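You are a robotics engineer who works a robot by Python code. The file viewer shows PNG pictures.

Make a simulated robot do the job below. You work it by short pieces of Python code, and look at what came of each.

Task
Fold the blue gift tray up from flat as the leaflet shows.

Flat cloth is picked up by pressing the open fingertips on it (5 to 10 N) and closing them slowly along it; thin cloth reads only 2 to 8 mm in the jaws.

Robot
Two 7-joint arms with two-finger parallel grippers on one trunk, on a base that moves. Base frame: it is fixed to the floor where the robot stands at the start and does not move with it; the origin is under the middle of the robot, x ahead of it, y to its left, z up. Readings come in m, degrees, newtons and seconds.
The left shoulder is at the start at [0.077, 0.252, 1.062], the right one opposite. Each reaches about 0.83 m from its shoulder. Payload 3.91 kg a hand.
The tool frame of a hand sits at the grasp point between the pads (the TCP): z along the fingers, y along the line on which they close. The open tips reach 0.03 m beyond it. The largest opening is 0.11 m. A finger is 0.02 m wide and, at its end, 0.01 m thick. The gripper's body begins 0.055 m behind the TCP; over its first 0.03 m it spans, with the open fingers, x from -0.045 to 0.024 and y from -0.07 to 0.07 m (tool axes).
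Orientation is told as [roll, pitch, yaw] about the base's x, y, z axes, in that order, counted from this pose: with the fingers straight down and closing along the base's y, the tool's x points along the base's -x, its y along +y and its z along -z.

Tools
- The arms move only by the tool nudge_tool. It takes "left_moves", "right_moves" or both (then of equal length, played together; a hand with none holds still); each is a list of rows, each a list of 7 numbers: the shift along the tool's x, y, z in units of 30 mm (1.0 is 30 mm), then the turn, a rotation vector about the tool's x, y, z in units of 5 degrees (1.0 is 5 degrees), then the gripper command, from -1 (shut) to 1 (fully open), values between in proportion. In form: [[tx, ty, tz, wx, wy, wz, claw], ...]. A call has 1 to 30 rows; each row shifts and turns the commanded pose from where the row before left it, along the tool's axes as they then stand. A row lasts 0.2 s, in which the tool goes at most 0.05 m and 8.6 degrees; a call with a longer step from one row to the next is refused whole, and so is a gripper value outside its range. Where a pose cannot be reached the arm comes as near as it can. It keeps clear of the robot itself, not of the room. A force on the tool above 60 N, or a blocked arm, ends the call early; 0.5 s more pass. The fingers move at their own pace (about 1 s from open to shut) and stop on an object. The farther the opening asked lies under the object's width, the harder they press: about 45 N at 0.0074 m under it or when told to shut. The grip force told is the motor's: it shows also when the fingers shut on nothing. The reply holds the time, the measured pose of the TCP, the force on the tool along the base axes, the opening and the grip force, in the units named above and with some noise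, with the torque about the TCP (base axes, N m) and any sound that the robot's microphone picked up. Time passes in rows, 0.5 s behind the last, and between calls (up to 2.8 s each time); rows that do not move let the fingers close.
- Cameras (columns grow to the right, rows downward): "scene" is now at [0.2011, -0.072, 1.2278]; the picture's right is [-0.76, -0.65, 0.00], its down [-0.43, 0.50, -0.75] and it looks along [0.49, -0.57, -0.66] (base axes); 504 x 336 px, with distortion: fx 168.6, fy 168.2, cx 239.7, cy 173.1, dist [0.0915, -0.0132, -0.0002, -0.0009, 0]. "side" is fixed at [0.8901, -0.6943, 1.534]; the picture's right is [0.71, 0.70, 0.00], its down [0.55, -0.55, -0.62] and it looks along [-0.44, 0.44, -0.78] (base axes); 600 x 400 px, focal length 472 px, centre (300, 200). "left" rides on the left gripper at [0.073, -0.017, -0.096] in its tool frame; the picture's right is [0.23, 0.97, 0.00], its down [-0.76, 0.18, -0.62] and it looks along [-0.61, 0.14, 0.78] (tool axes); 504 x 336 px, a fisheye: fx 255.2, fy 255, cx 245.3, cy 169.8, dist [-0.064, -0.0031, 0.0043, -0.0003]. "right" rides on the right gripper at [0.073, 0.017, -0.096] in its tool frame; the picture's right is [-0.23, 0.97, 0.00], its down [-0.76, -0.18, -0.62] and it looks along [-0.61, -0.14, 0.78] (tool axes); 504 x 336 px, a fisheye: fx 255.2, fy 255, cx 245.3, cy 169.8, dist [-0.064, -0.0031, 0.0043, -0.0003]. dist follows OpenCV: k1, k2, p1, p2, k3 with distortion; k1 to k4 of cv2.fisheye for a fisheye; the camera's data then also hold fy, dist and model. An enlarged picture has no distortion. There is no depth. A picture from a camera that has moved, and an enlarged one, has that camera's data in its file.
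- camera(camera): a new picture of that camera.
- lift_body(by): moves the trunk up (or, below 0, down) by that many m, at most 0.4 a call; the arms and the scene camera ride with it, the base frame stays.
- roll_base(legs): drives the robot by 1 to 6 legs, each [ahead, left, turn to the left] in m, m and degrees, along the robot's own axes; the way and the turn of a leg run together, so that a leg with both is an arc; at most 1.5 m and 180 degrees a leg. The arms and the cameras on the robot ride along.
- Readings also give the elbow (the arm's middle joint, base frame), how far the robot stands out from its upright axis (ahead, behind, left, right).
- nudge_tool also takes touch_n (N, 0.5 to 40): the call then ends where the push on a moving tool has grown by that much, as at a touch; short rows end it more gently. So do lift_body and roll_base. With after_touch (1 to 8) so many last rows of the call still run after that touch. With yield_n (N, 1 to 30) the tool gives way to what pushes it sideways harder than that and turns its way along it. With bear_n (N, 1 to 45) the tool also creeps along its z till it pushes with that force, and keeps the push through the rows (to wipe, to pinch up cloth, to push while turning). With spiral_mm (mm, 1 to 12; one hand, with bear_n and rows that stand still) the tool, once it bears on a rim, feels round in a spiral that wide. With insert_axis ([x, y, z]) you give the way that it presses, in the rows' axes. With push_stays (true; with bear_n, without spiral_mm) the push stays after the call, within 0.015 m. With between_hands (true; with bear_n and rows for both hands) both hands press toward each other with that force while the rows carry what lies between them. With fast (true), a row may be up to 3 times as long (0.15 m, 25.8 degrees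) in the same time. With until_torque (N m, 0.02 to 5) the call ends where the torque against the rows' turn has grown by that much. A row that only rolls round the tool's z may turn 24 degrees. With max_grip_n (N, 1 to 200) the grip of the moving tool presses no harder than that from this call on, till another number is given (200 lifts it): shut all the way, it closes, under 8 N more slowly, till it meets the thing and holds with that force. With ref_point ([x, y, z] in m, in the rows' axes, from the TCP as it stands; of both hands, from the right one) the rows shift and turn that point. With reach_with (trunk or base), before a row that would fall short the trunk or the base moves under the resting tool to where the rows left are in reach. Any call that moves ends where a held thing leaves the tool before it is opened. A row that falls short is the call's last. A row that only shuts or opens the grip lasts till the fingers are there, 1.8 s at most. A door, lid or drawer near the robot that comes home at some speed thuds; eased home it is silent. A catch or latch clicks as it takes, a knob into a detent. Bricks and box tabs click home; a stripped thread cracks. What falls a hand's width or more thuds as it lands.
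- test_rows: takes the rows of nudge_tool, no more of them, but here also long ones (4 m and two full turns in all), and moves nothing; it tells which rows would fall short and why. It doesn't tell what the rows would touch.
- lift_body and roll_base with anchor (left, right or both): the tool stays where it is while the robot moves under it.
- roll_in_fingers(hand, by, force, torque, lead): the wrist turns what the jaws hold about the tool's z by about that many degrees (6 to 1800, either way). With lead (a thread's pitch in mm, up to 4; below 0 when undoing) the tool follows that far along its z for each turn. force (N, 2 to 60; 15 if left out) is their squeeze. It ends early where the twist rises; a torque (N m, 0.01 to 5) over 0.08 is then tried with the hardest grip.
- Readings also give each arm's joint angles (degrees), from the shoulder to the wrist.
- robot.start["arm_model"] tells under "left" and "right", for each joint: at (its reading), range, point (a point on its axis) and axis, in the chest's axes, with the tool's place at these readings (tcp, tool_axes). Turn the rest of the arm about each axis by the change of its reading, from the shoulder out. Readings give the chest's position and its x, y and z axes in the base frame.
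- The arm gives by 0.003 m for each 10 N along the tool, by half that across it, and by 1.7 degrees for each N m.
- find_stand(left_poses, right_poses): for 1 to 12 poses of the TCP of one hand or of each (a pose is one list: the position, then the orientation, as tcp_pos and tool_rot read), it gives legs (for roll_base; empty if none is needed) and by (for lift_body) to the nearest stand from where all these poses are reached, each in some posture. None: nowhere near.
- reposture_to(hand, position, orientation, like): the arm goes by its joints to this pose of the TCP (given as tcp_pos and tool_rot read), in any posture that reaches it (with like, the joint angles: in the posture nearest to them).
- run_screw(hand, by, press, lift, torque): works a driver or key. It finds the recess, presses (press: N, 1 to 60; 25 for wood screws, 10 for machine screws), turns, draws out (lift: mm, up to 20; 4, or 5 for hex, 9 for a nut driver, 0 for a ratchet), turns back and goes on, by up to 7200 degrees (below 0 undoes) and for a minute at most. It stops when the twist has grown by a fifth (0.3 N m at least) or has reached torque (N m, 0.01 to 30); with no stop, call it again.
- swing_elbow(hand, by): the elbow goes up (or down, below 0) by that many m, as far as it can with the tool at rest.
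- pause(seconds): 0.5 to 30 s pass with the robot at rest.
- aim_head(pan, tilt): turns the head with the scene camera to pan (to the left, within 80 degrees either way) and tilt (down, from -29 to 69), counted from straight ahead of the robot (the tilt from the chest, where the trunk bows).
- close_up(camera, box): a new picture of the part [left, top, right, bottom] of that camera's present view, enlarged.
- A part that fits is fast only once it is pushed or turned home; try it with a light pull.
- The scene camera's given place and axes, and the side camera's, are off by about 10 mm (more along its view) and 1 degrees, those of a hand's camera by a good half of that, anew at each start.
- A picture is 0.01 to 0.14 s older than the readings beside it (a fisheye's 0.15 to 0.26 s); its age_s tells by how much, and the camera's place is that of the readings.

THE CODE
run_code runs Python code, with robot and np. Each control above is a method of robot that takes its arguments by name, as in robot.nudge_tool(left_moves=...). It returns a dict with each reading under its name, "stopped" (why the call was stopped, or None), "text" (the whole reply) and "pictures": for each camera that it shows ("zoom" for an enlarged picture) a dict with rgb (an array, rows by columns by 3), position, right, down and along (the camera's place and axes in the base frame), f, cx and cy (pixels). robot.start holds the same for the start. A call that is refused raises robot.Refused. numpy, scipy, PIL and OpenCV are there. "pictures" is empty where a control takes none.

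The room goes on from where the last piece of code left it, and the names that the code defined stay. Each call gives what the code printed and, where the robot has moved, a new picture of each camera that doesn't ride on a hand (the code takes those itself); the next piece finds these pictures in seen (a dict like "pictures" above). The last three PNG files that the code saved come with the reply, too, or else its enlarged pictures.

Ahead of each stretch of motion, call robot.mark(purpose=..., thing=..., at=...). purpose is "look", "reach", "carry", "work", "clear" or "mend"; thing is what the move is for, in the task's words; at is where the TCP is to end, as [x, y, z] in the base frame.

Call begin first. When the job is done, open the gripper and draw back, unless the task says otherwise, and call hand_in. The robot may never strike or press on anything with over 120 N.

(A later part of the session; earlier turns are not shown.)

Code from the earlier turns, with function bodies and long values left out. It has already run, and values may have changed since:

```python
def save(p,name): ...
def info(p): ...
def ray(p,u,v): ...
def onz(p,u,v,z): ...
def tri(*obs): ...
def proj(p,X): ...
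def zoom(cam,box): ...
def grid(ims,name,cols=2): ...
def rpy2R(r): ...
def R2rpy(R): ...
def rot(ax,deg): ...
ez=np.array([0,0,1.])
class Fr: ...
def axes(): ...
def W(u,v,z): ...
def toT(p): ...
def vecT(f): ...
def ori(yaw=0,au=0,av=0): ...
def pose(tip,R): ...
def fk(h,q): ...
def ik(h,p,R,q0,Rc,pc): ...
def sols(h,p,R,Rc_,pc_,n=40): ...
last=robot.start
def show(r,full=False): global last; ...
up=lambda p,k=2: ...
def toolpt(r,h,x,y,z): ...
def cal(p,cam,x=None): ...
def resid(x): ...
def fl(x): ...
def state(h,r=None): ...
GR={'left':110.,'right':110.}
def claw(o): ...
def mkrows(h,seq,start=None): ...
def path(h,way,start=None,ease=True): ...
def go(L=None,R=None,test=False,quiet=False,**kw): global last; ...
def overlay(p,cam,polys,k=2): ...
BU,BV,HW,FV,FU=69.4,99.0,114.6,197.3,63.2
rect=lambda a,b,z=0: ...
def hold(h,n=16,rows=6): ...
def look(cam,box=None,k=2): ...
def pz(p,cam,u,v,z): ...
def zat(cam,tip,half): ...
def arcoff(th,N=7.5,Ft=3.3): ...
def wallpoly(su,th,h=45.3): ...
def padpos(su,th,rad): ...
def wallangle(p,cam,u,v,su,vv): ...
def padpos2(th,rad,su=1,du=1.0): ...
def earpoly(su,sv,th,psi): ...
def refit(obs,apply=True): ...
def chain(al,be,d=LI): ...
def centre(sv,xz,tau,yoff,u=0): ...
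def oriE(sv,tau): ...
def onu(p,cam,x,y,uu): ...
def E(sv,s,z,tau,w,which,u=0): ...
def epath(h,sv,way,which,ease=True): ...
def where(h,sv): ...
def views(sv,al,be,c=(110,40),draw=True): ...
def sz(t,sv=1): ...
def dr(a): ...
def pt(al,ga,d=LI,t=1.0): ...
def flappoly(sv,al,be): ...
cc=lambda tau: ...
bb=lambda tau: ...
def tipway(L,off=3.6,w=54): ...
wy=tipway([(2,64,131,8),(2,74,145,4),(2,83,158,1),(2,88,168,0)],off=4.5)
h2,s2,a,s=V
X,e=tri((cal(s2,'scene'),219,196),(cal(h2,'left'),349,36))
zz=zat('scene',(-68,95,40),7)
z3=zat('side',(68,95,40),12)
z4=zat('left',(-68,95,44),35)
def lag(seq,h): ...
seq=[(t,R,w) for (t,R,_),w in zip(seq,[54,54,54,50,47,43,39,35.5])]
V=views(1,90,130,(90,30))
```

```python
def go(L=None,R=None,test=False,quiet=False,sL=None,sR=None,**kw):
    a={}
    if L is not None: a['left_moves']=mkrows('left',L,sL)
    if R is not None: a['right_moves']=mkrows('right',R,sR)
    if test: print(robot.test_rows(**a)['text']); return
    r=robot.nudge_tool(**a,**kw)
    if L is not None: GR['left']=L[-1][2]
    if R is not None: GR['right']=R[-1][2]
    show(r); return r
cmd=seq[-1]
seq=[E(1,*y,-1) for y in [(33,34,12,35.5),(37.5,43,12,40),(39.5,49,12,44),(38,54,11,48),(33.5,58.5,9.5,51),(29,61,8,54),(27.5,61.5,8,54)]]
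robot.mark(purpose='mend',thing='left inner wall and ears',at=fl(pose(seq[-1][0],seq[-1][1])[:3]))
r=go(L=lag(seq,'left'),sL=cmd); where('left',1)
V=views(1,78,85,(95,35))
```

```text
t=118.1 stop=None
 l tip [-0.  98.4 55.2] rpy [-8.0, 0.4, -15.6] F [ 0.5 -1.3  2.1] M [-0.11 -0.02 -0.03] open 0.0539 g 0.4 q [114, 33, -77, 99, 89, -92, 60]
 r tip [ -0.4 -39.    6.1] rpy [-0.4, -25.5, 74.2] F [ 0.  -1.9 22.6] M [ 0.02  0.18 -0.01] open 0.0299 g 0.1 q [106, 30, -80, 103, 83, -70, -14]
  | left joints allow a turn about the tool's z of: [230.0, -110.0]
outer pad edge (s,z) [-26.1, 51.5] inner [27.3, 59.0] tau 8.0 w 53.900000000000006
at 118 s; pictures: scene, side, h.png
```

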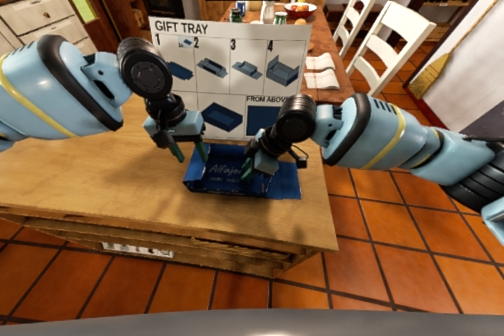

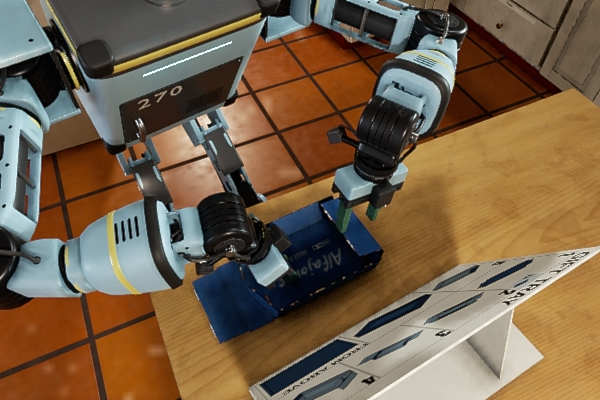

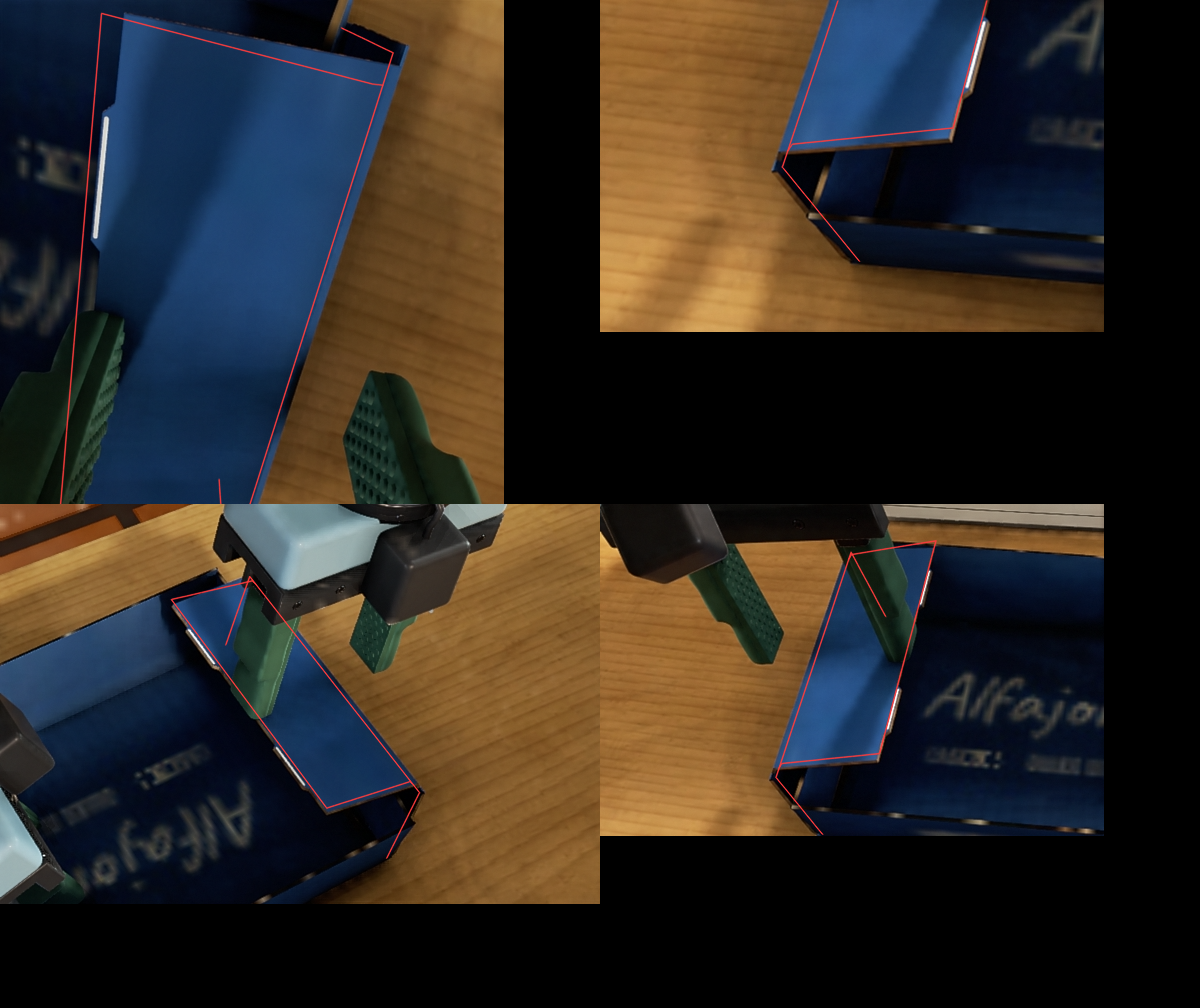

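```python
seq=[E(1,*y,-1) for y in [(28.3,55,8.5,54),(29.3,49.5,9,54),(29.5,43.5,9.5,50),(28.5,38,10,47),(26.8,32.5,10,44),(24.8,28.5,10,41)]]
robot.mark(purpose='work',thing='tuck the left inner wall down',at=fl(pose(seq[-1][0],seq[-1][1])[:3]))
r=go(L=lag(seq,'left'),touch_n=12); where('left',1)
V=views(1,80,130,(90,30))
```

```text
t=120.0 stop=None
 l tip [-0.1 95.5 24.5] rpy [-9.9, -0.1, -15.6] F [-0.1 -1.3 -0.2] M [-0.03  0.01  0.  ] open 0.0414 g 1.1 q [110, 34, -78, 100, 86, -88, 59]
 r tip [ -0.6 -39.    5. ] rpy [-0.4, -25.4, 74.4] F [-1.5 -1.8 21.5] M [ 0.06  0.18 -0.05] open 0.0299 g 0.1 q [106, 30, -80, 103, 83, -70, -14]
  | left joints allow a turn about the tool's z of: [230.0, -110.0]
outer pad edge (s,z) [-16.9, 20.9] inner [23.9, 28.0] tau 9.9 w 41.4
at 120 s; pictures: scene, side, h.png
```

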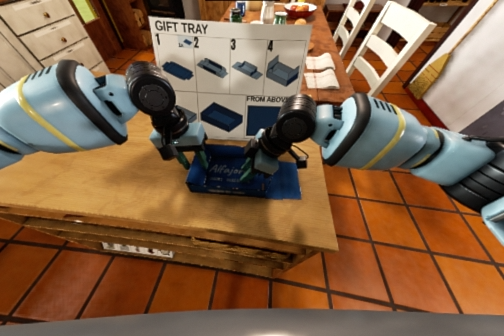

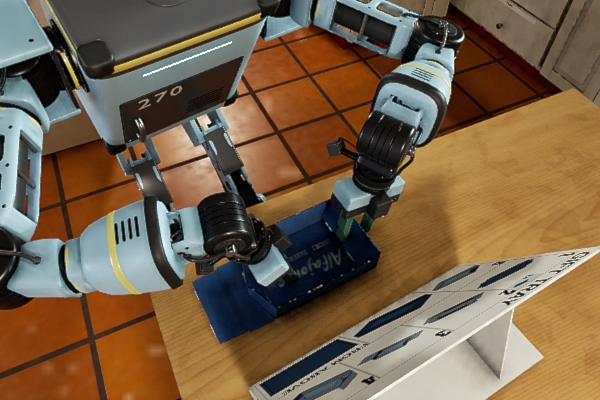

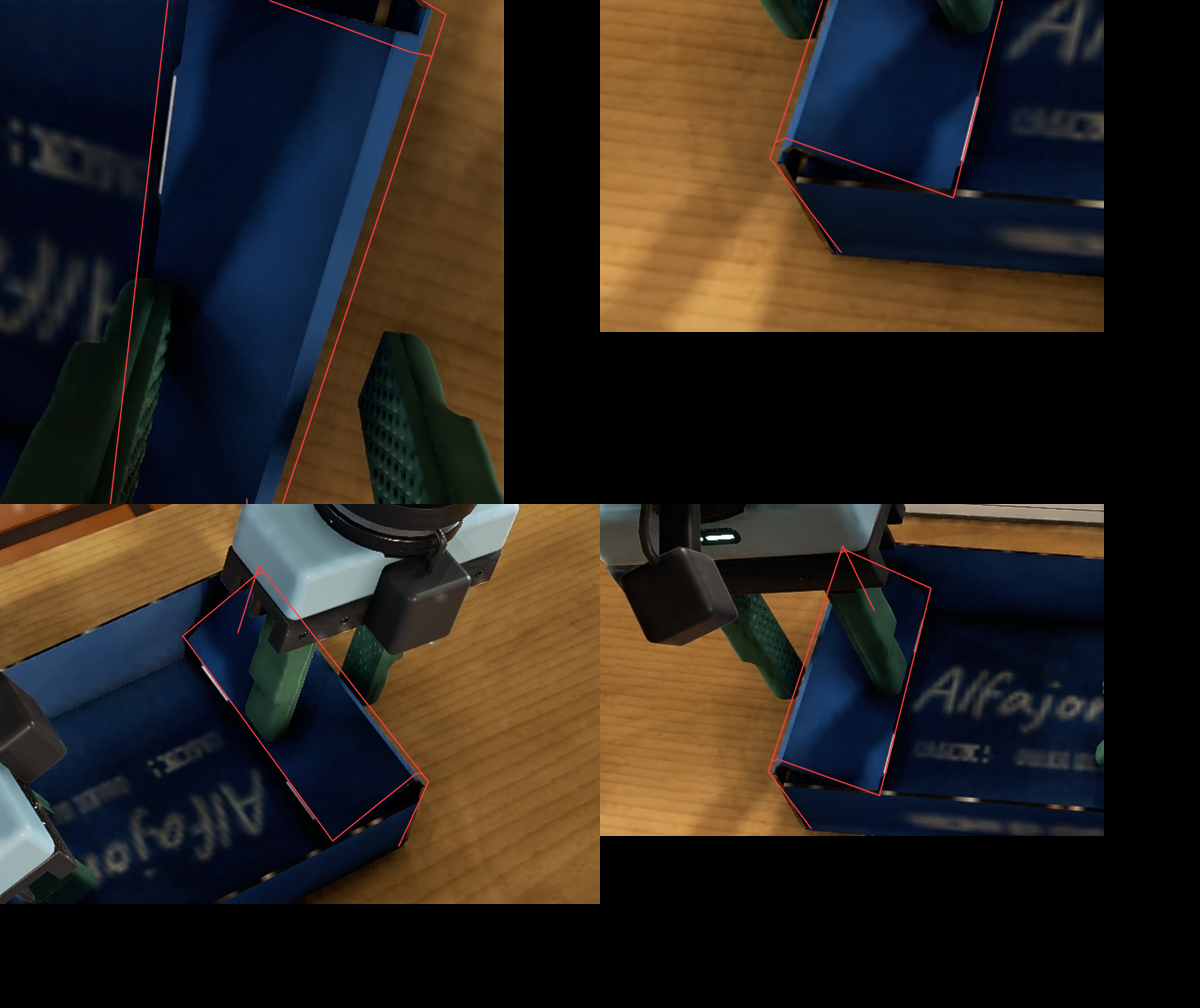

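```python
seq=[E(1,*y,-1) for y in [(21.5,24,9,35),(18,20.5,7,28),(14,17.5,5,21),(10,15.5,3,14),(6,14.5,1,9),(2.5,14,0,4)]]
robot.mark(purpose='work',thing='press the left inner wall out against the ears',at=fl(pose(seq[-1][0],seq[-1][1])[:3]))
sq=lag(seq,'left'); r=go(L=sq+[sq[-1]],max_grip_n=15,touch_n=15); where('left',1)
V=views(1,90,180,(95,25),draw=False)
```

```text
t=123.6 stop=None
 l tip [ 0.1 99.1 12.5] rpy [0.2, 0.1, -15.7] F [0.4 2.  0.5] M [ 0.04 -0.01 -0.02] open 0.0059 g 9.7 q [112, 29, -82, 98, 82, -94, 62]
 r tip [ -0.6 -39.    5. ] rpy [-0.4, -25.3, 74.4] F [ 0.1 -1.7 21.5] M [0.01 0.13 0.01] open 0.0299 g 0.0 q [106, 30, -80, 103, 83, -70, -14]
  | left joints allow a turn about the tool's z of: [230.0, -110.0]
outer pad edge (s,z) [-3.1, 12.5] inner [2.8, 12.5] tau -0.2 w 5.8999999999999995
at 124 s; pictures: scene, side, h.png
```

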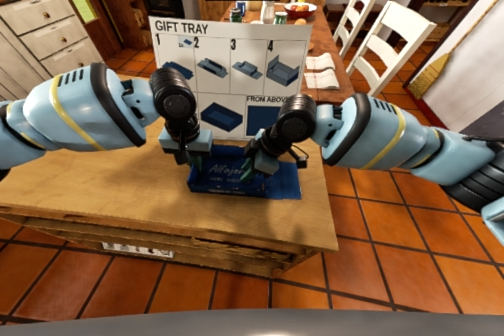

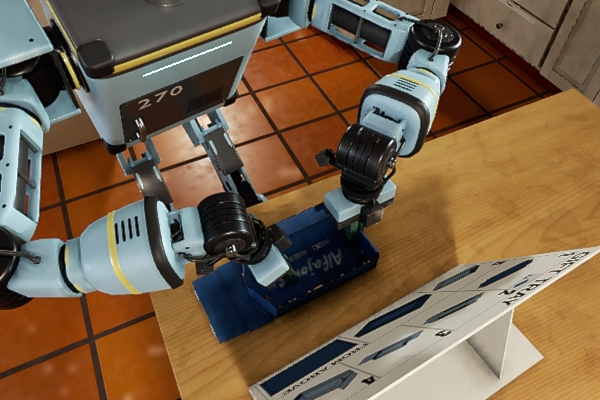

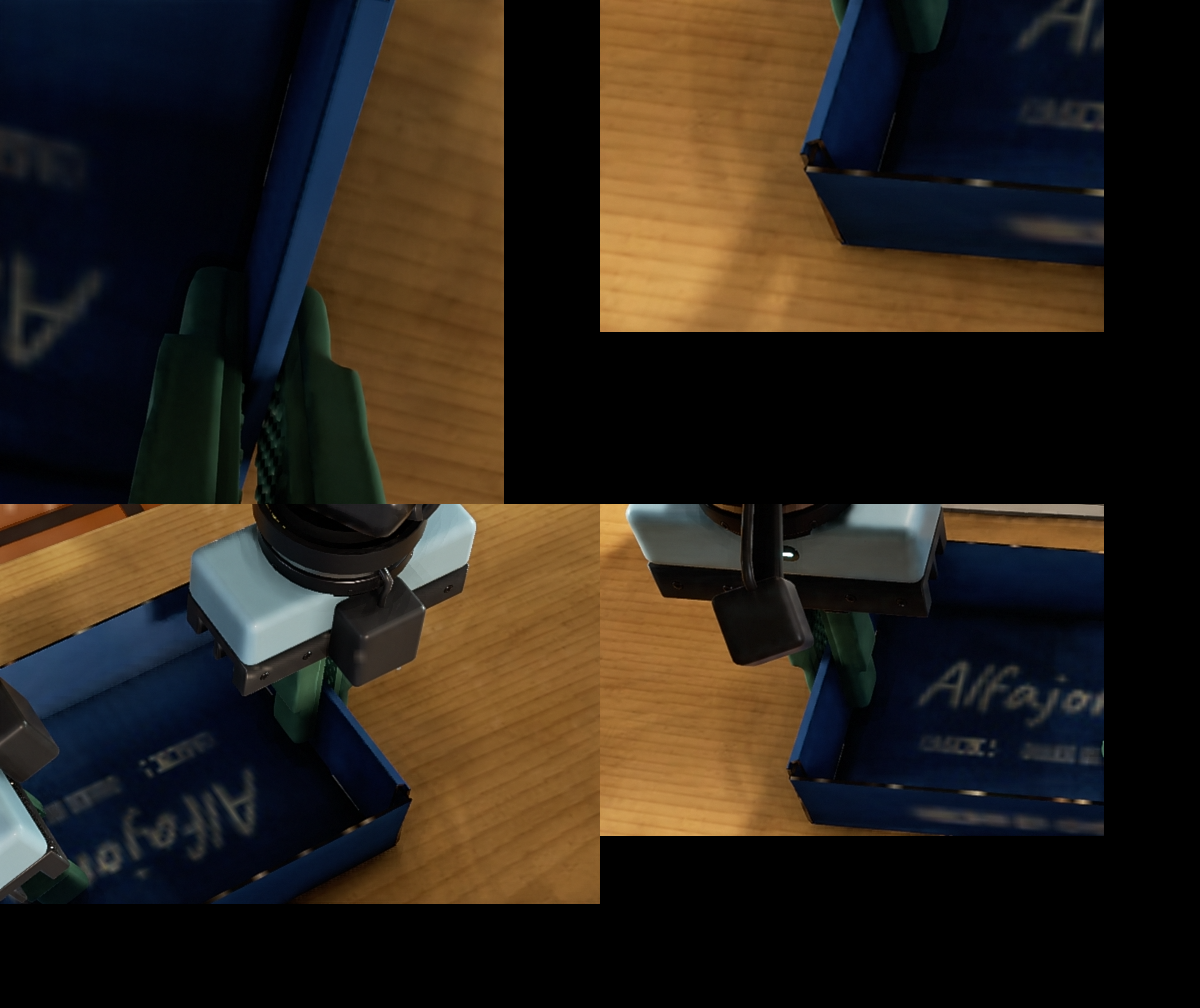

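```python
print(last['text'])
def br(p,g=0.55):
    q=dict(p); q['rgb']=(255*(p['rgb']/255.)**g).astype(np.uint8); return q
z1=zat('left',(-36,96,0),28); z2=zat('scene',(-36,96,5),8); z3=zat('side',(36,96,5),14); z4=zat('scene',(-66,97,42),6); z5=zat('side',(66,97,42),9); z6=zat('right',(0,96,0),30)
grid([br(z) for z in (z1,z2,z3,z4,z5,z6)],'h.png',3)
```

```text
clock: 123.6
left_tcp_pos: [0.6153, -0.2851, 0.8428]
left_tool_rot: [0.2, 0.1, -15.7]
left_contact_force: [0.9, 1.8, 0.5]
left_mean force: [-0.03, 0.95, -0.05]
left_torque: [0.04, -0.02, -0.02]
left_opening: 0.0059
left_finger_force: 9.7
left_joint angles: [112.5, 29.1, -82.1, 97.8, 82.1, -94.5, 62.1]
left_elbow: [0.522, 0.0068, 1.014]
right_tcp_pos: [0.5738, -0.4301, 0.8324]
right_tool_rot: [-0.4, -25.3, 74.4]
right_contact_force: [-0.4, -1.7, 21.5]
right_mean force: [-1.31, -1.97, 21.88]
right_still pressing with: 22
right_torque: [0.04, 0.12, 0.01]
right_opening: 0.0299
right_finger_force: 0.0
right_joint angles: [106.3, 30.4, -79.9, 103.1, 82.8, -70.2, -14.0]
right_elbow: [0.383, -0.7617, 0.985]
left joints allow a turn about the tool's z of: [230.0, -110.0]
trunk travel left (down, up): [-0.327, 0.187]
robot x, y, heading: [0.0822, -0.3078, -10.1]
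stands out: [0.569, 0.312, 0.455, 0.461]
chest position: [0.1409, -0.3198, 1.073]
chest axes: [[0.8337, -0.146, -0.5326], [0.1725, 0.985, -0.0001], [0.5246, -0.0918, 0.8464]]
head pan, tilt: [0.0, 55.0]
at 124 s; pictures: h.png
```

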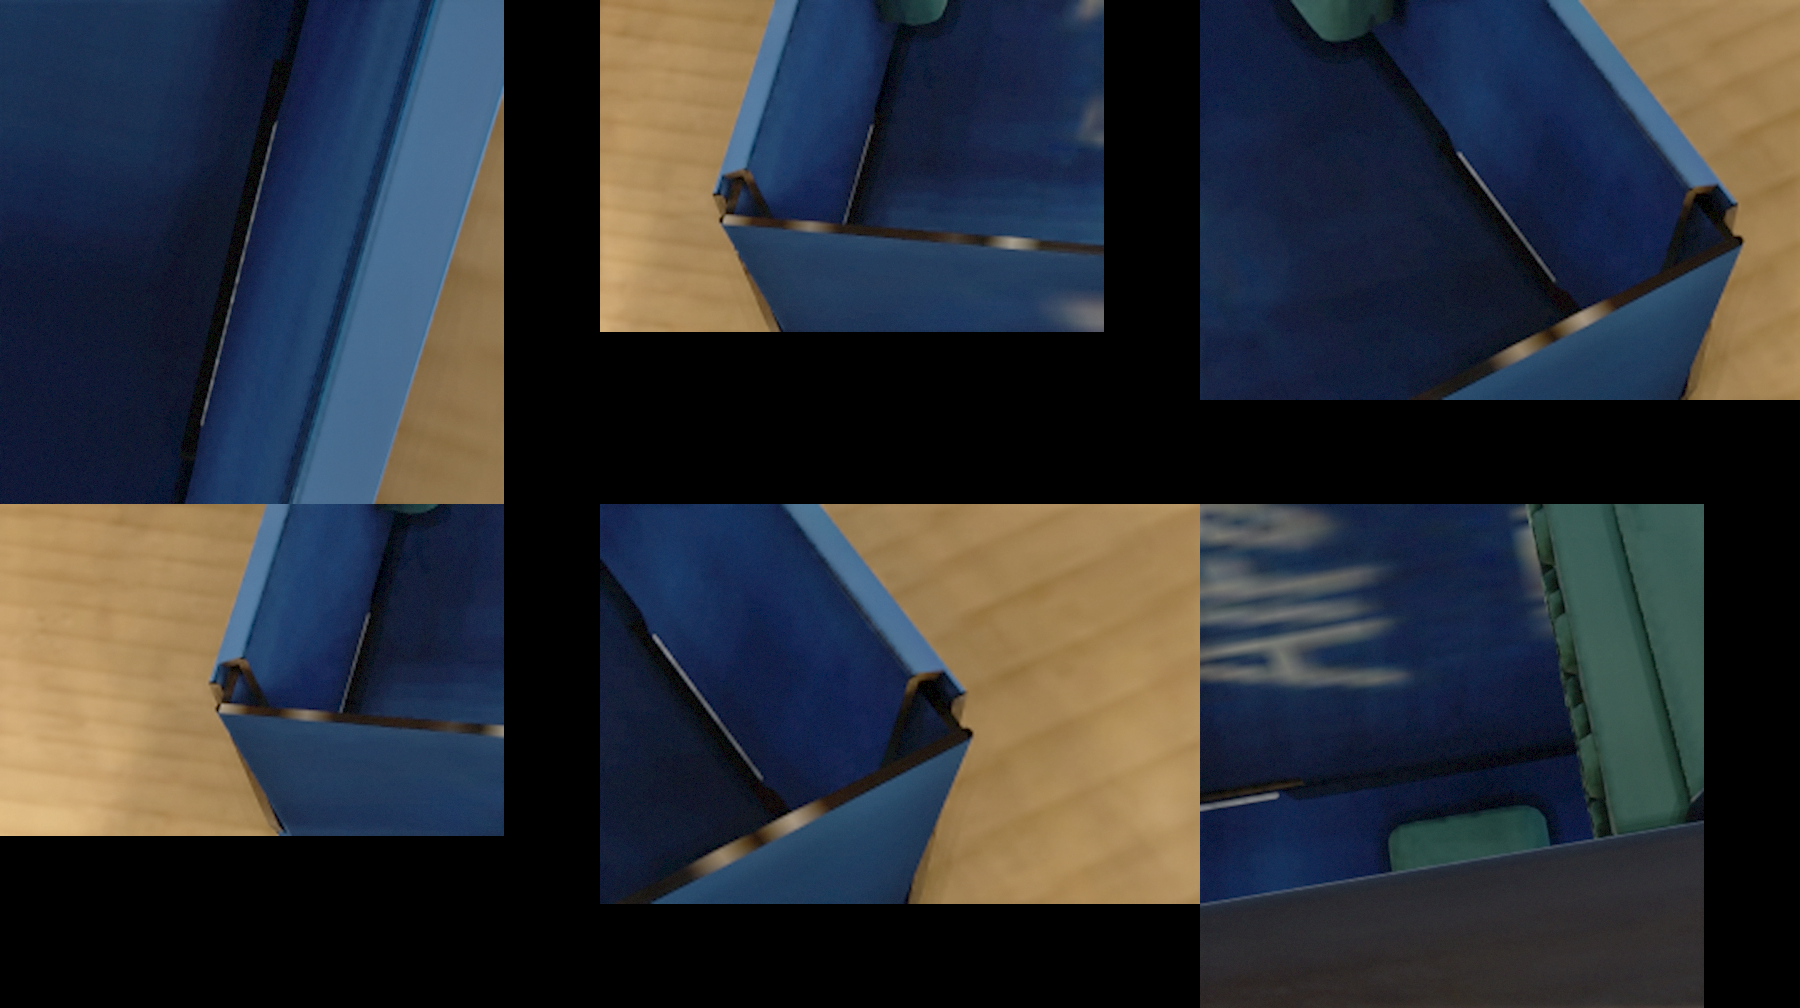

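```python
t0,Rr,_=state('left')
robot.mark(purpose='work',thing='press the left inner wall down into its slots',at=fl(pose(t0+[0,0,-4],Rr)[:3]))
seq=[(t0,Rr,0)]+[(t0+[0,0,-2.0*k],Rr,0) for k in range(1,10)]
r=go(L=seq,max_grip_n=18,touch_n=36); print(r['text'][:300])
z1=zat('left',(-36,96,0),28); z2=zat('scene',(-36,96,5),8); z3=zat('side',(36,96,5),14); z4=zat('scene',(-66,97,42),6); z5=zat('side',(66,97,42),9); z6=zat('right',(0,96,0),30)
grid([br(z) for z in (z1,z2,z3,z4,z5,z6)],'h.png',3)
```

```text
t=126.2 stop=None
 l tip [ 1.4 98.8  7.7] rpy [0.3, -0.6, -15.7] F [ 1.   5.  21.5] M [ 0.02  0.01 -0.03] open 0.0062 g 19.2 q [112, 29, -82, 98, 81, -94, 62]
 r tip [ -0.6 -39.    5. ] rpy [-0.5, -25.4, 74.4] F [ 1.8 -1.9 23.1] M [0.04 0.12 0.04] open 0.0299 g 0.1 q [106, 30, -80, 103, 83, -70, -14]
  | left joints allow a turn about the tool's z of: [230.0, -110.0]
clock: 126.2
left_tcp_pos: [0.6161, -0.2857, 0.838]
left_tool_rot: [0.3, -0.6, -15.7]
left_contact_force: [2.3, 4.6, 21.5]
left_torque: [0.02, 0.0, -0.03]
left_opening: 0.0062
left_finger_force: 19.2
left_joint angles: [111.8, 29.2, -82.2, 98.0, 80.8, -93.8, 62.1]
left_elbow: [0.5196, 0.0082, 1.0101
at 126 s; pictures: scene, side, h.png
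```

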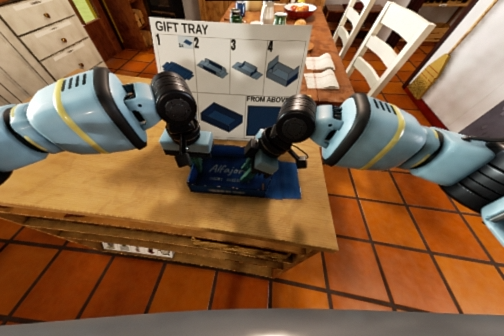

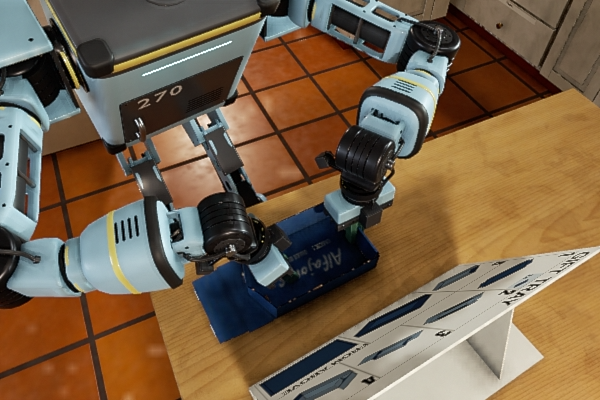

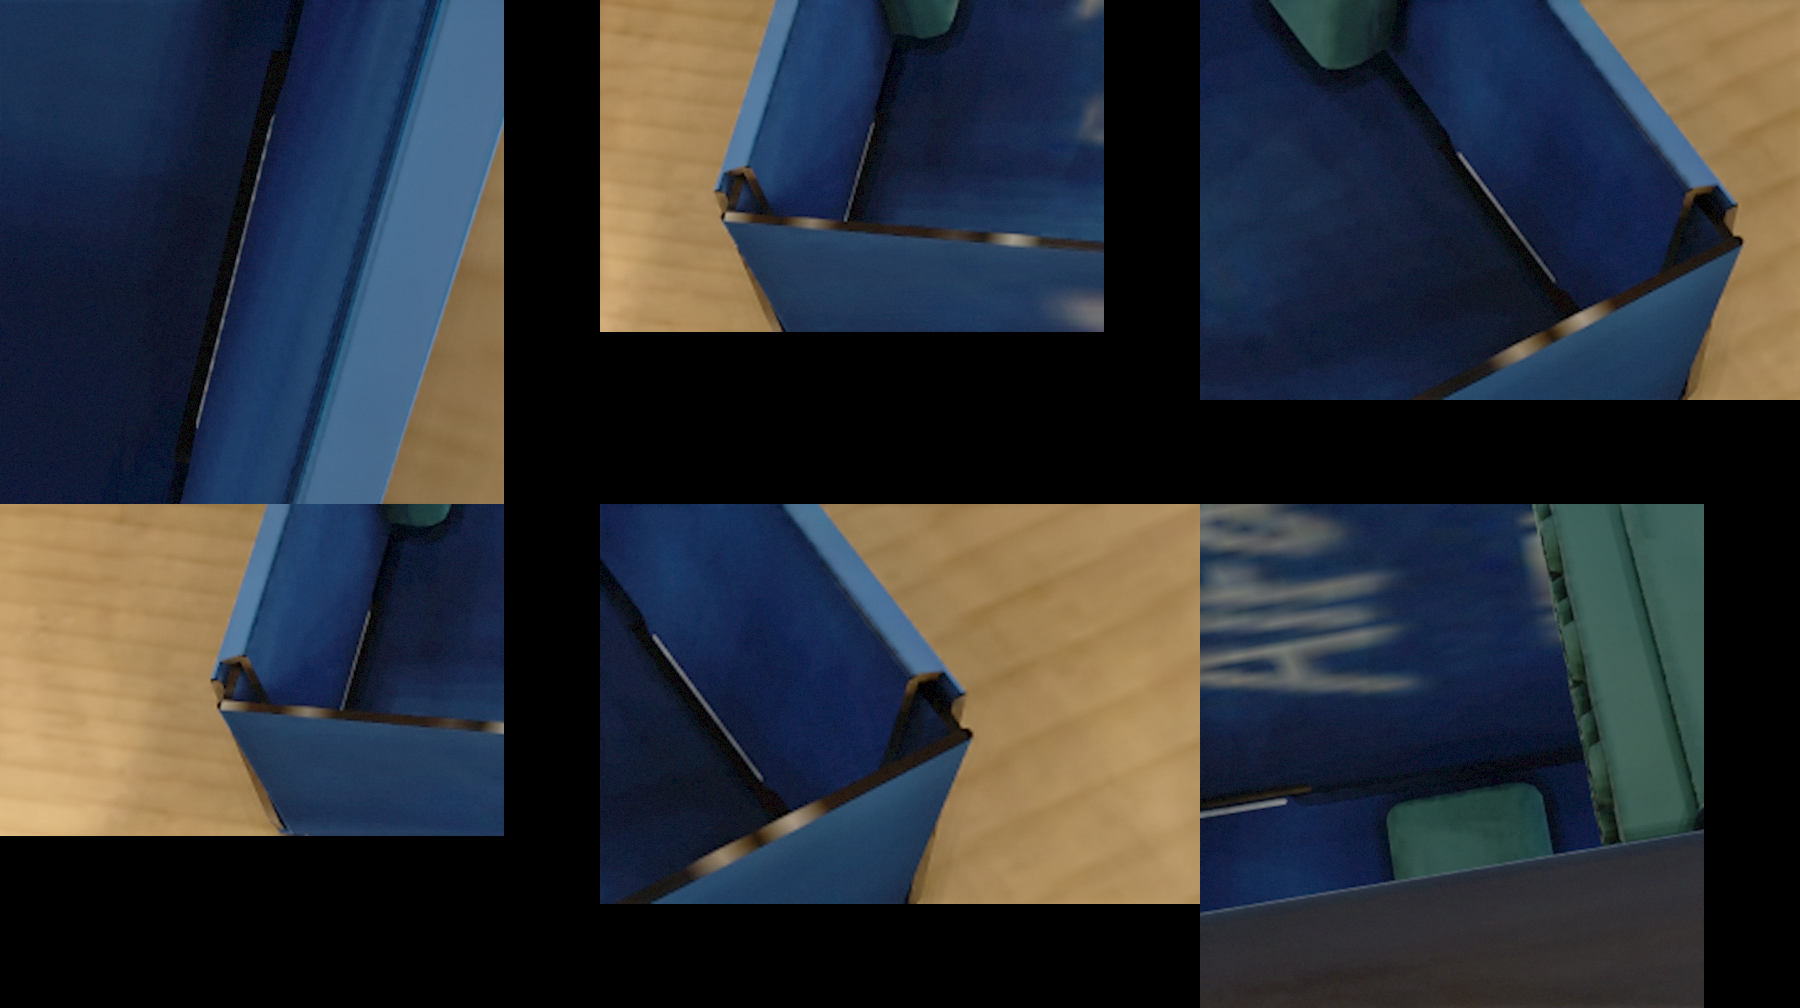

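```python
cmd=seq[-1]
seq=[(cmd[0]+[0,0,6],cmd[1],0),(cmd[0]+[0,0,12],cmd[1],0)]+[E(1,*y,-1) for y in [(2.6,9,-1.5,10),(2.3,9,-3.5,15),(2.0,8,-4.5,15),(2.0,6,-4.5,15)]]
robot.mark(purpose='work',thing='press the left inner wall out against the ears',at=fl(pose(seq[-1][0],seq[-1][1])[:3]))
seq[2]=(seq[2][0],seq[2][1],0); seq[3]=(seq[3][0],seq[3][1],10)
r=go(L=seq,sL=cmd); where('left',1)
def tabs(sv):
    h,o=('left','right') if sv>0 else ('right','left')
    zs=[zat(h,(-36,sv*96,0),28),zat('scene',(-36,sv*96,5),8),zat('side',(36,sv*96,5),14),zat('scene',(-66,sv*97,42),6),zat('side',(66,sv*97,42),9),zat(o,(0,sv*96,0),30)]
    grid([br(z) for z in zs],'h.png',3); return zs
zs=tabs(1)
```

```text
t=128.0 stop=None
 l tip [ -0.8 103.3   7.7] rpy [4.1, -0.1, -15.9] F [ 0.2 -1.8  0.6] M [-0.04 -0.02  0.03] open 0.0146 g 1.0 q [113, 28, -85, 97, 81, -96, 63]
 r tip [ -0.7 -39.    5. ] rpy [-0.3, -25.4, 74.3] F [ 0.1 -1.4 22.9] M [0.01 0.17 0.02] open 0.0299 g 0.0 q [106, 30, -80, 103, 83, -70, -14]
  | left joints allow a turn about the tool's z of: [230.0, -110.0]
outer pad edge (s,z) [-11.6, 8.2] inner [3.0, 7.2] tau -4.1 w 14.6
at 128 s; pictures: scene, side, h.png
```

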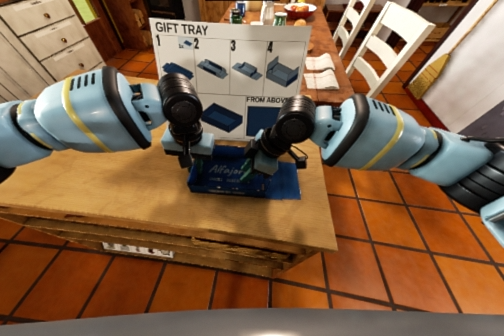

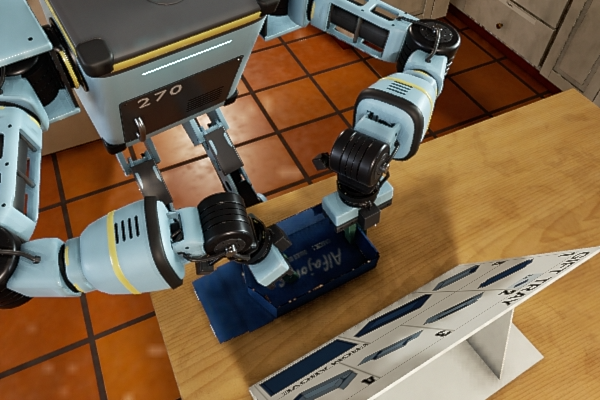

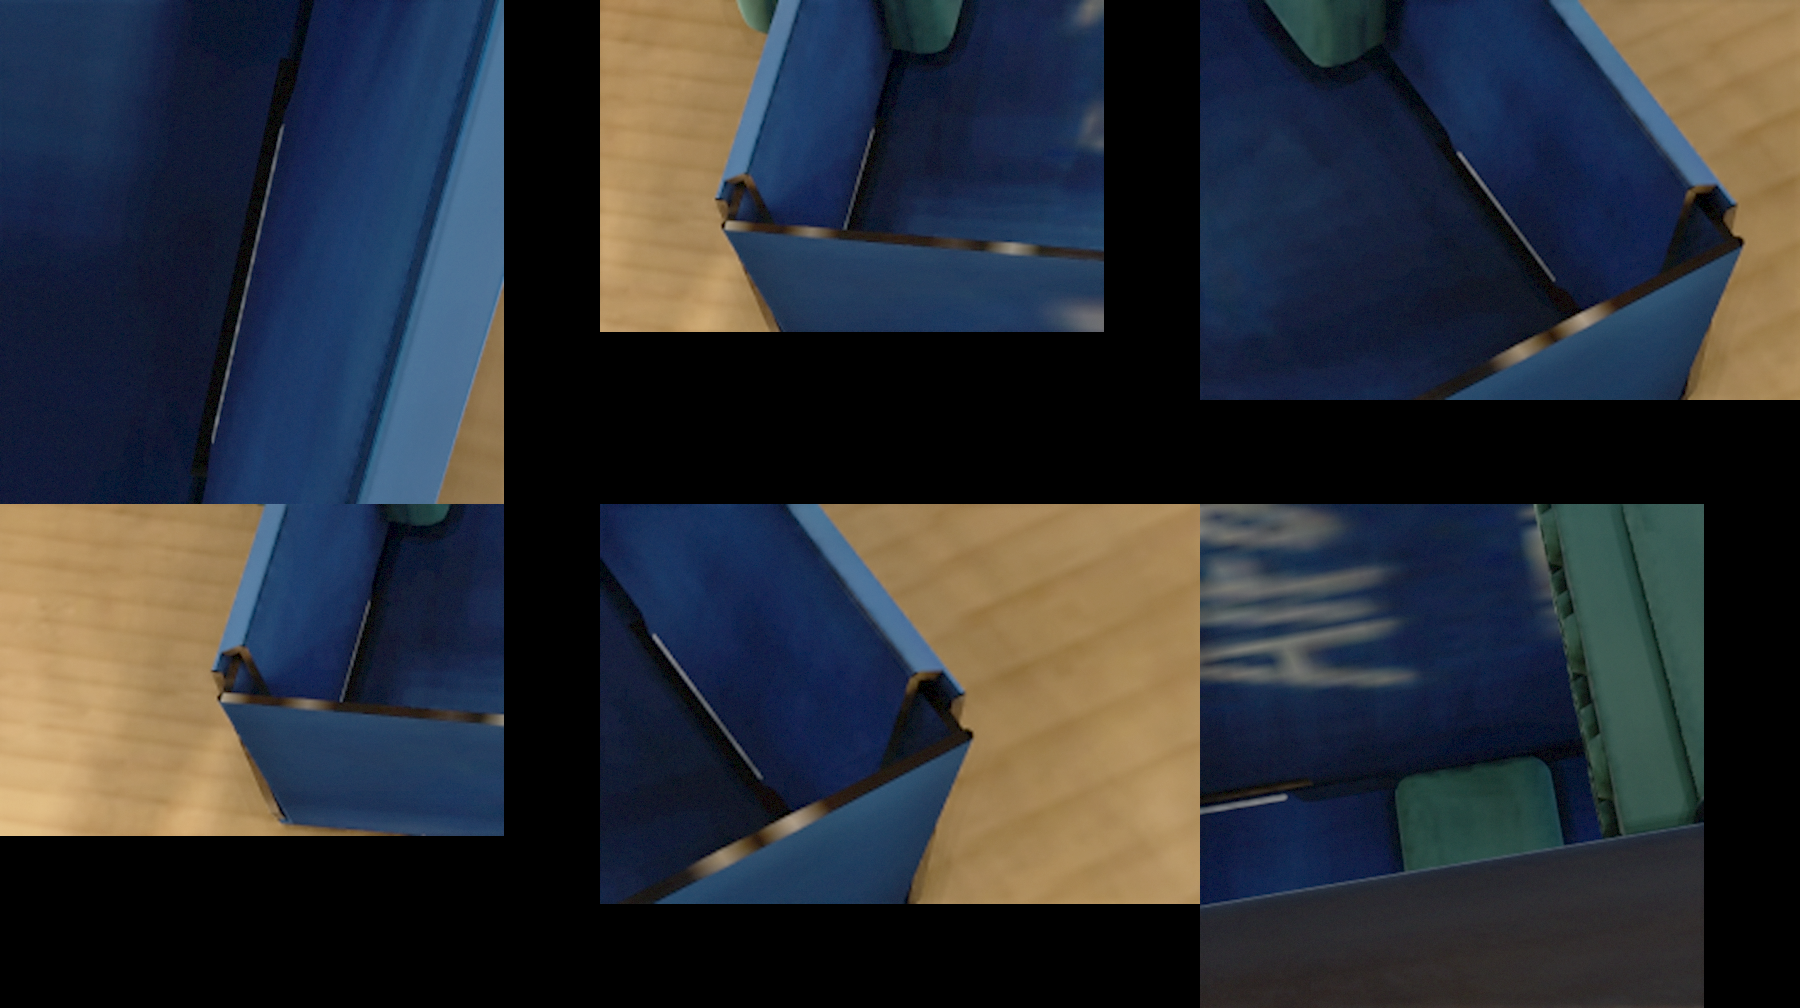

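```python
def skew(sv,de,th,w,s,z,u):
    "the inner finger's near pad corner stays at (u,s,z); the hand is turned by de and the outer finger raised by th"
    R=rot(ez,-sv*de)@ori(0,au=sv*th)
    X,Y=vecT(R[:,0]),vecT(R[:,1])
    return np.array([u,sv*(BV-s),z])-9.7*X+sv*w/2*Y,R,w
plan=[(3,5,21,8),(9,8,28,10),(16,11,35,12),(23,15,42,15),(30,19,49,18),(37,23,55,21),(44,27,60,23),(51,31,60,25),(59,33,60,25),(67,33,60,25),(74,33,60,25),(79,33,60,24.5),(81,33,60,24)]
seq=[skew(1,de,th,w,3.3,z,-10.5) for de,th,w,z in plan]
print(np.round([np.linalg.norm(x[3:6])*5 for x in mkrows('left',seq)],1)); print(seq[0][0],seq[-1][0],state('left')[0])
go(L=seq,test=True)
def corners(h,sv):
    w=last[h+'_opening']*1000
    for n,y in (('inner',-sv*w/2),('outer',sv*w/2)):
        print(n,[fl(np.round([t[0],BV-sv*t[1],t[2]],1)) for t in (toT(toolpt(last,h,x,y,30)) for x in (9.7,-9.7))])
robot.mark(purpose='reach',thing='top of the left inner wall',at=fl(pose(seq[-1][0],seq[-1][1])[:3]))
r=go(L=seq); corners('left',1)
zs=[zat('left',(10,96,30),70),zat('scene',(0,96,25),22),zat('side',(10,96,25),36),zat('right',(0,96,0),50)]
grid([br(z,0.7) for z in zs],'h.png',2)
```

```text
[2.9 6.7 7.6 8.1 8.1 8.1 8.1 8.1 8.2 8.  7.  5.  2. ]
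[ -0.2659 105.6381   8.9151] [15.8678 90.0553 40.3392] [ -0.8173 103.2823   7.7099]
every row is in reach
t=130.9 stop=None
 l tip [17.3 89.4 40.1] rpy [33.4, 0.4, -96.5] F [-0.3 -1.9 -0.1] M [-0.08  0.02  0.03] open 0.0597 g 0.1 q [124, 31, -100, 119, 54, -84, 6]
 r tip [ -0.6 -38.9   5. ] rpy [-0.3, -25.4, 74.3] F [ 0.3 -1.8 22.6] M [0.   0.14 0.02] open 0.03 g 0.1 q [106, 30, -80, 103, 82, -70, -14]
  | left joints allow a turn about the tool's z of: [200.0, -200.0]
inner [[-8.9, 3.9, 23.7], [-5.8, 23.0, 23.6]]
outer [[40.4, -3.8, 56.6], [43.4, 15.3, 56.5]]
at 131 s; pictures: scene, side, h.png
```

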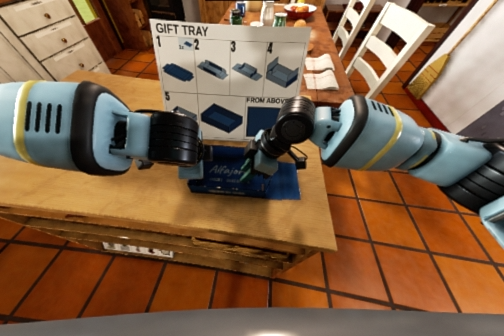

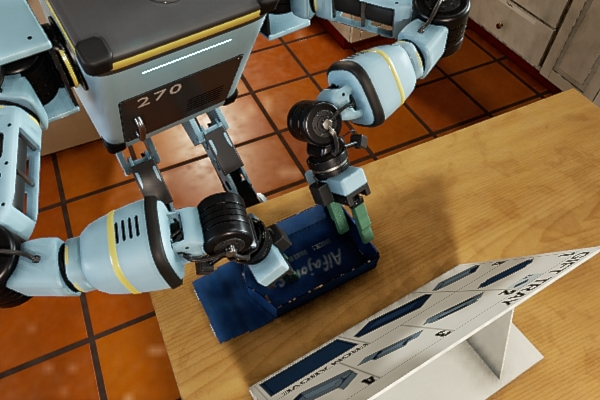

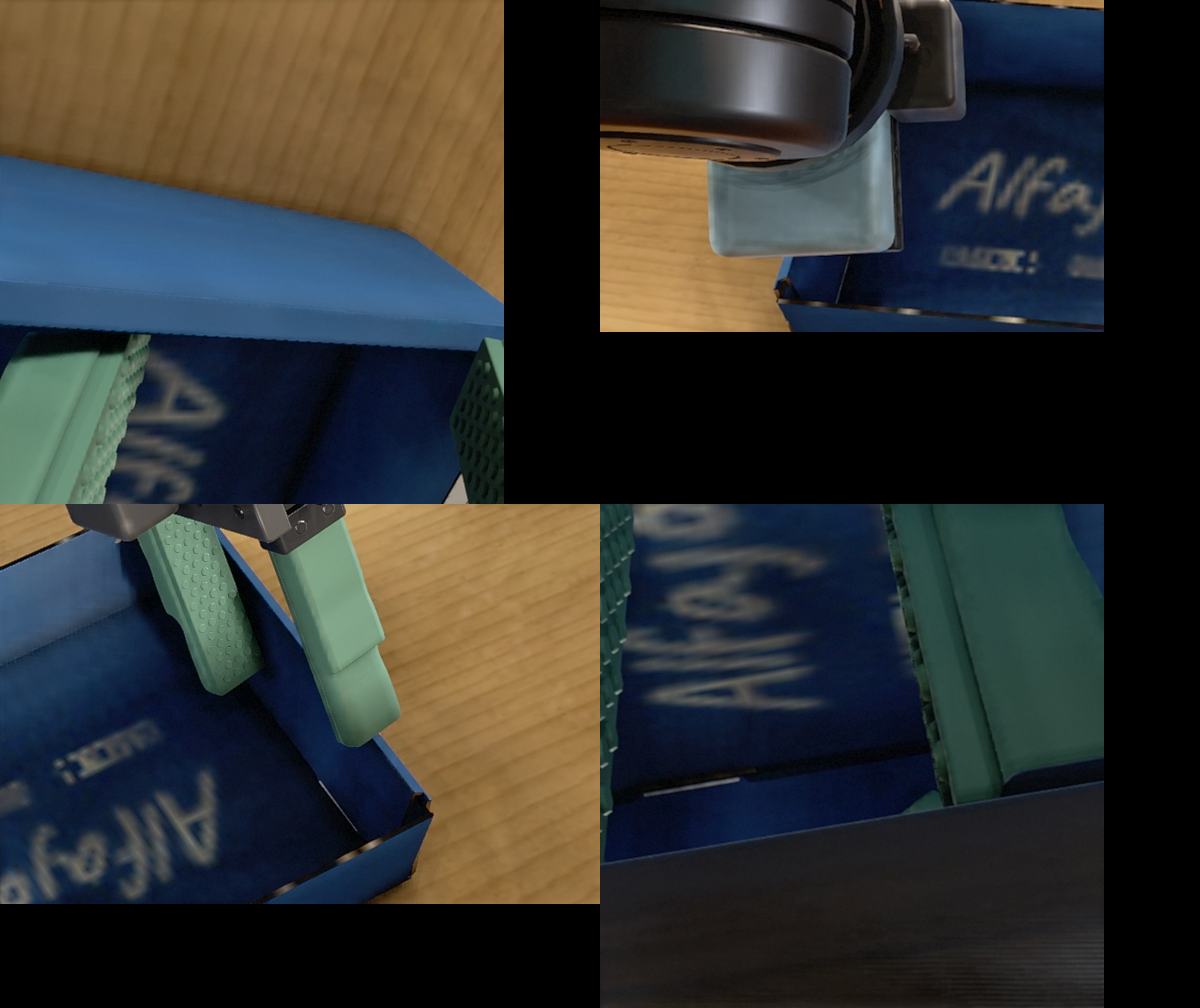

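```python
t0,Rr,_=state('left')
robot.mark(purpose='work',thing='press the top of the left inner wall down',at=fl(pose(t0+[0,1,-8],Rr)[:3]))
seq=[(t0+[0,min(1.6,0.8*k),-2.0*k],Rr,60) for k in range(1,10)]
r=go(L=seq,touch_n=28); corners('left',1); print([l for l in r['text'].split('\n') if 'sound' in l or 'click' in l or 'hear' in l])
zs=tabs(1)
```

```text
t=133.1 stop=None
 l tip [17.5 91.1 30.6] rpy [34.4, 0.2, -96.5] F [-5.5 -2.2 16.1] M [ 0.1  -0.52  0.04] open 0.0601 g 2.2 q [123, 31, -101, 119, 51, -83, 7]
 r tip [ -0.6 -38.9   5.1] rpy [-0.6, -25.5, 74.4] F [ 2.7 -0.2 20.9] M [0.05 0.12 0.  ] open 0.03 g 0.1 q [106, 30, -80, 103, 82, -70, -14]
  | left joints allow a turn about the tool's z of: [200.0, -250.0]
inner [[-8.6, 2.2, 13.6], [-5.5, 21.4, 13.6]]
outer [[40.4, -5.5, 47.6], [43.5, 13.6, 47.5]]
[]
at 133 s; pictures: scene, side, h.png
```

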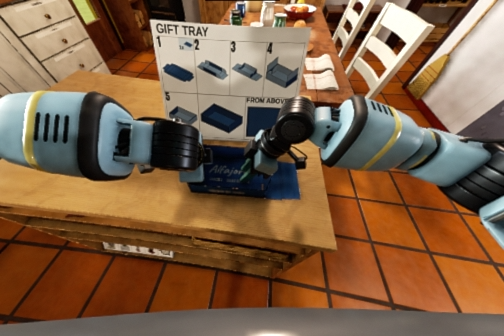

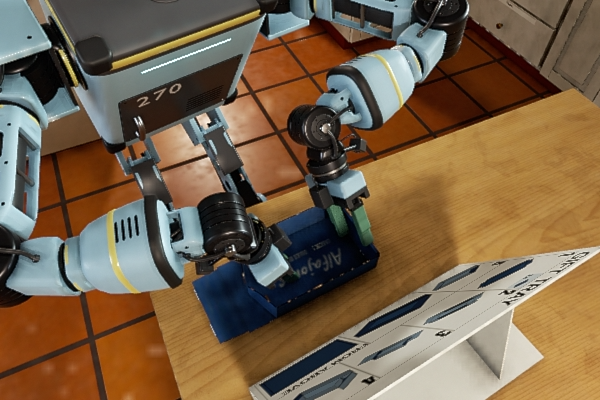

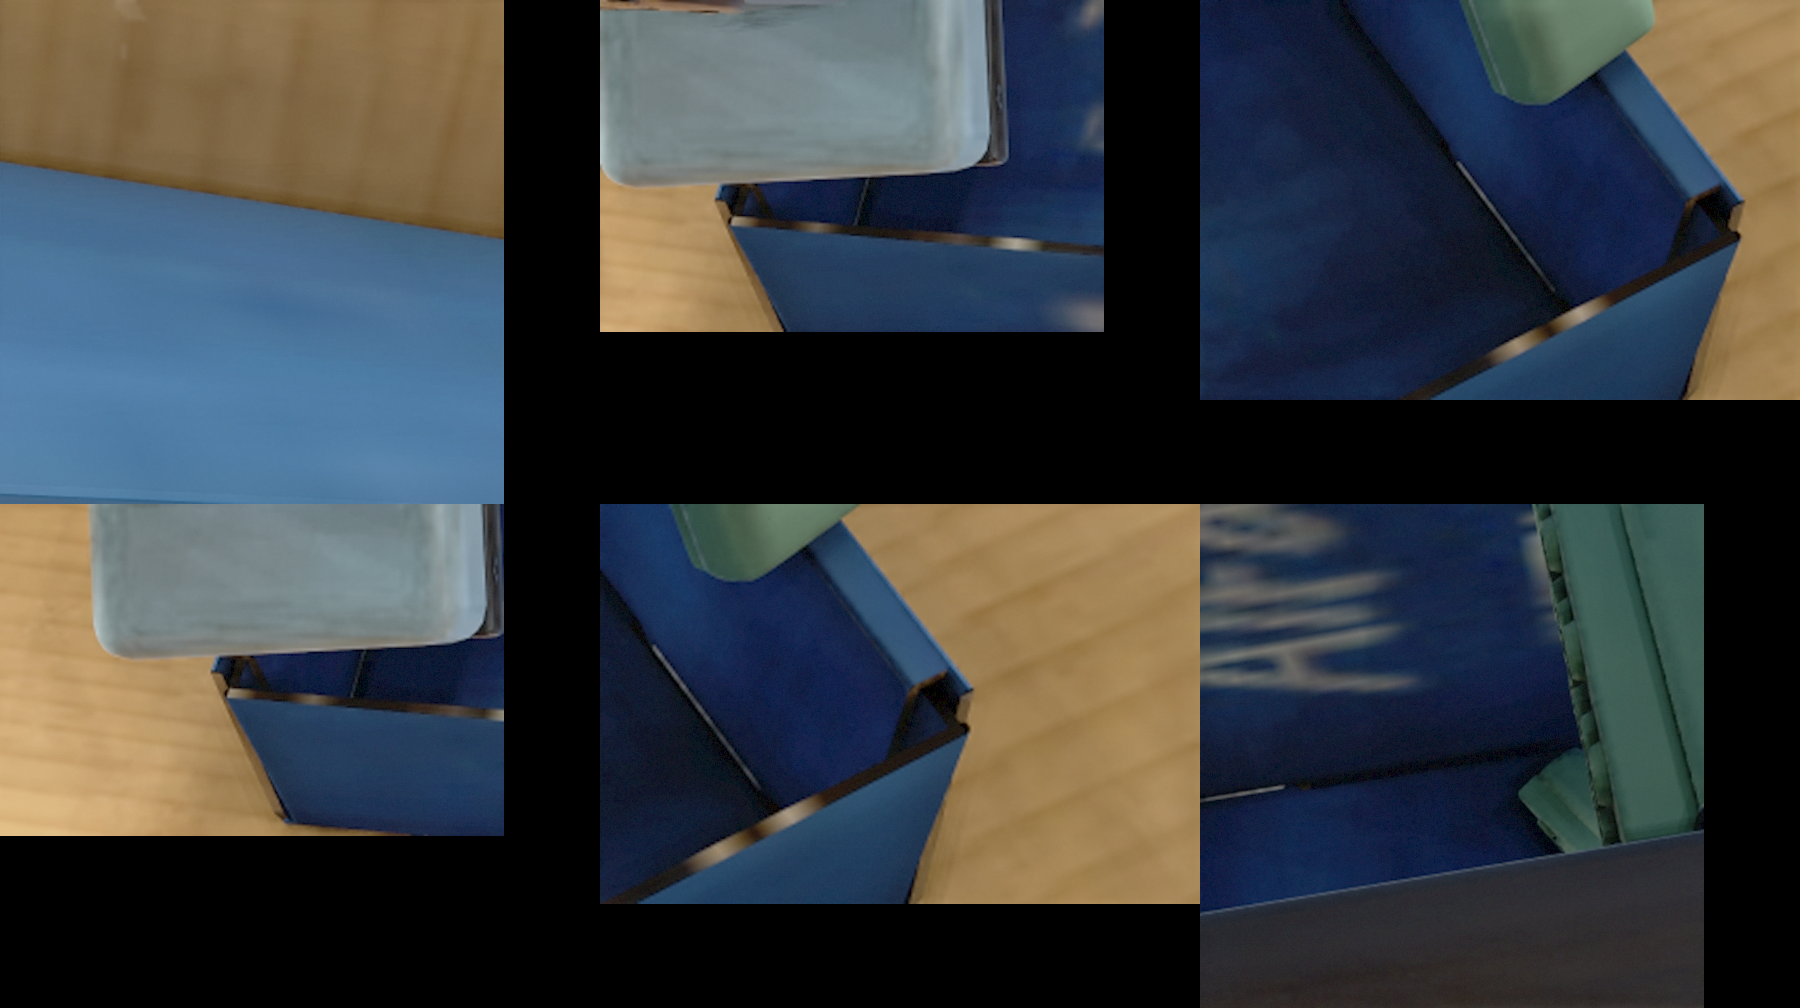

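```python
t0,Rr,_=state('left')
seq=[(t0+[-0.3*k,min(1.2,0.6*k),-1.8*k],Rr,60) for k in range(1,6)]
r=go(L=seq,touch_n=20); corners('left',1); print(r['text'][-700:])
zs=tabs(1)
```

```text
t=134.6 stop=None
 l tip [17.3 89.6 31.4] rpy [36.0, 0.1, -96.5] F [-1.1 -3.1 29.1] M [ 0.26 -1.17  0.01] open 0.0611 g 7.6 q [122, 31, -101, 120, 48, -84, 8]
 r tip [ -0.7 -38.9   5.1] rpy [-0.6, -25.6, 74.4] F [ 2.8 -0.7 23.1] M [0.11 0.18 0.01] open 0.03 g 0.0 q [106, 30, -80, 103, 82, -70, -14]
  | left joints allow a turn about the tool's z of: [210.0, -250.0]
inner [[-8.6, 3.8, 13.4], [-5.5, 22.9, 13.4]]
outer [[40.2, -4.0, 49.3], [43.3, 15.1, 49.3]]
4, 1.0615]
right_tcp_pos: [0.5736, -0.4301, 0.8324]
right_tool_rot: [-0.6, -25.6, 74.4]
right_contact_force: [2.5, -1.4, 23.1]
right_still pressing with: 22
right_torque: [0.15, 0.14, 0.01]
right_opening: 0.03
right_finger_force: 0.0
right_joint angles: [105.6, 30.2, -80.2, 102.6, 82.3, -69.5, -14.4]
right_elbow: [0.3793, -0.7634, 0.9859]
left joints allow a turn about the tool's z of: [210.0, -250.0]
trunk travel left (down, up): [-0.327, 0.187]
robot x, y, heading: [0.0823, -0.3078, -10.1]
stands out: [0.569, 0.313, 0.466, 0.461]
chest position: [0.1389, -0.3208, 1.0781]
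chest axes: [[0.8371, -0.1464, -0.5271], [0.1727, 0.985, 0.0006], [0.5191, -0.0915, 0.8498]]
head pan, tilt: [0.0, 55.0]
at 135 s; pictures: scene, side, h.png
```

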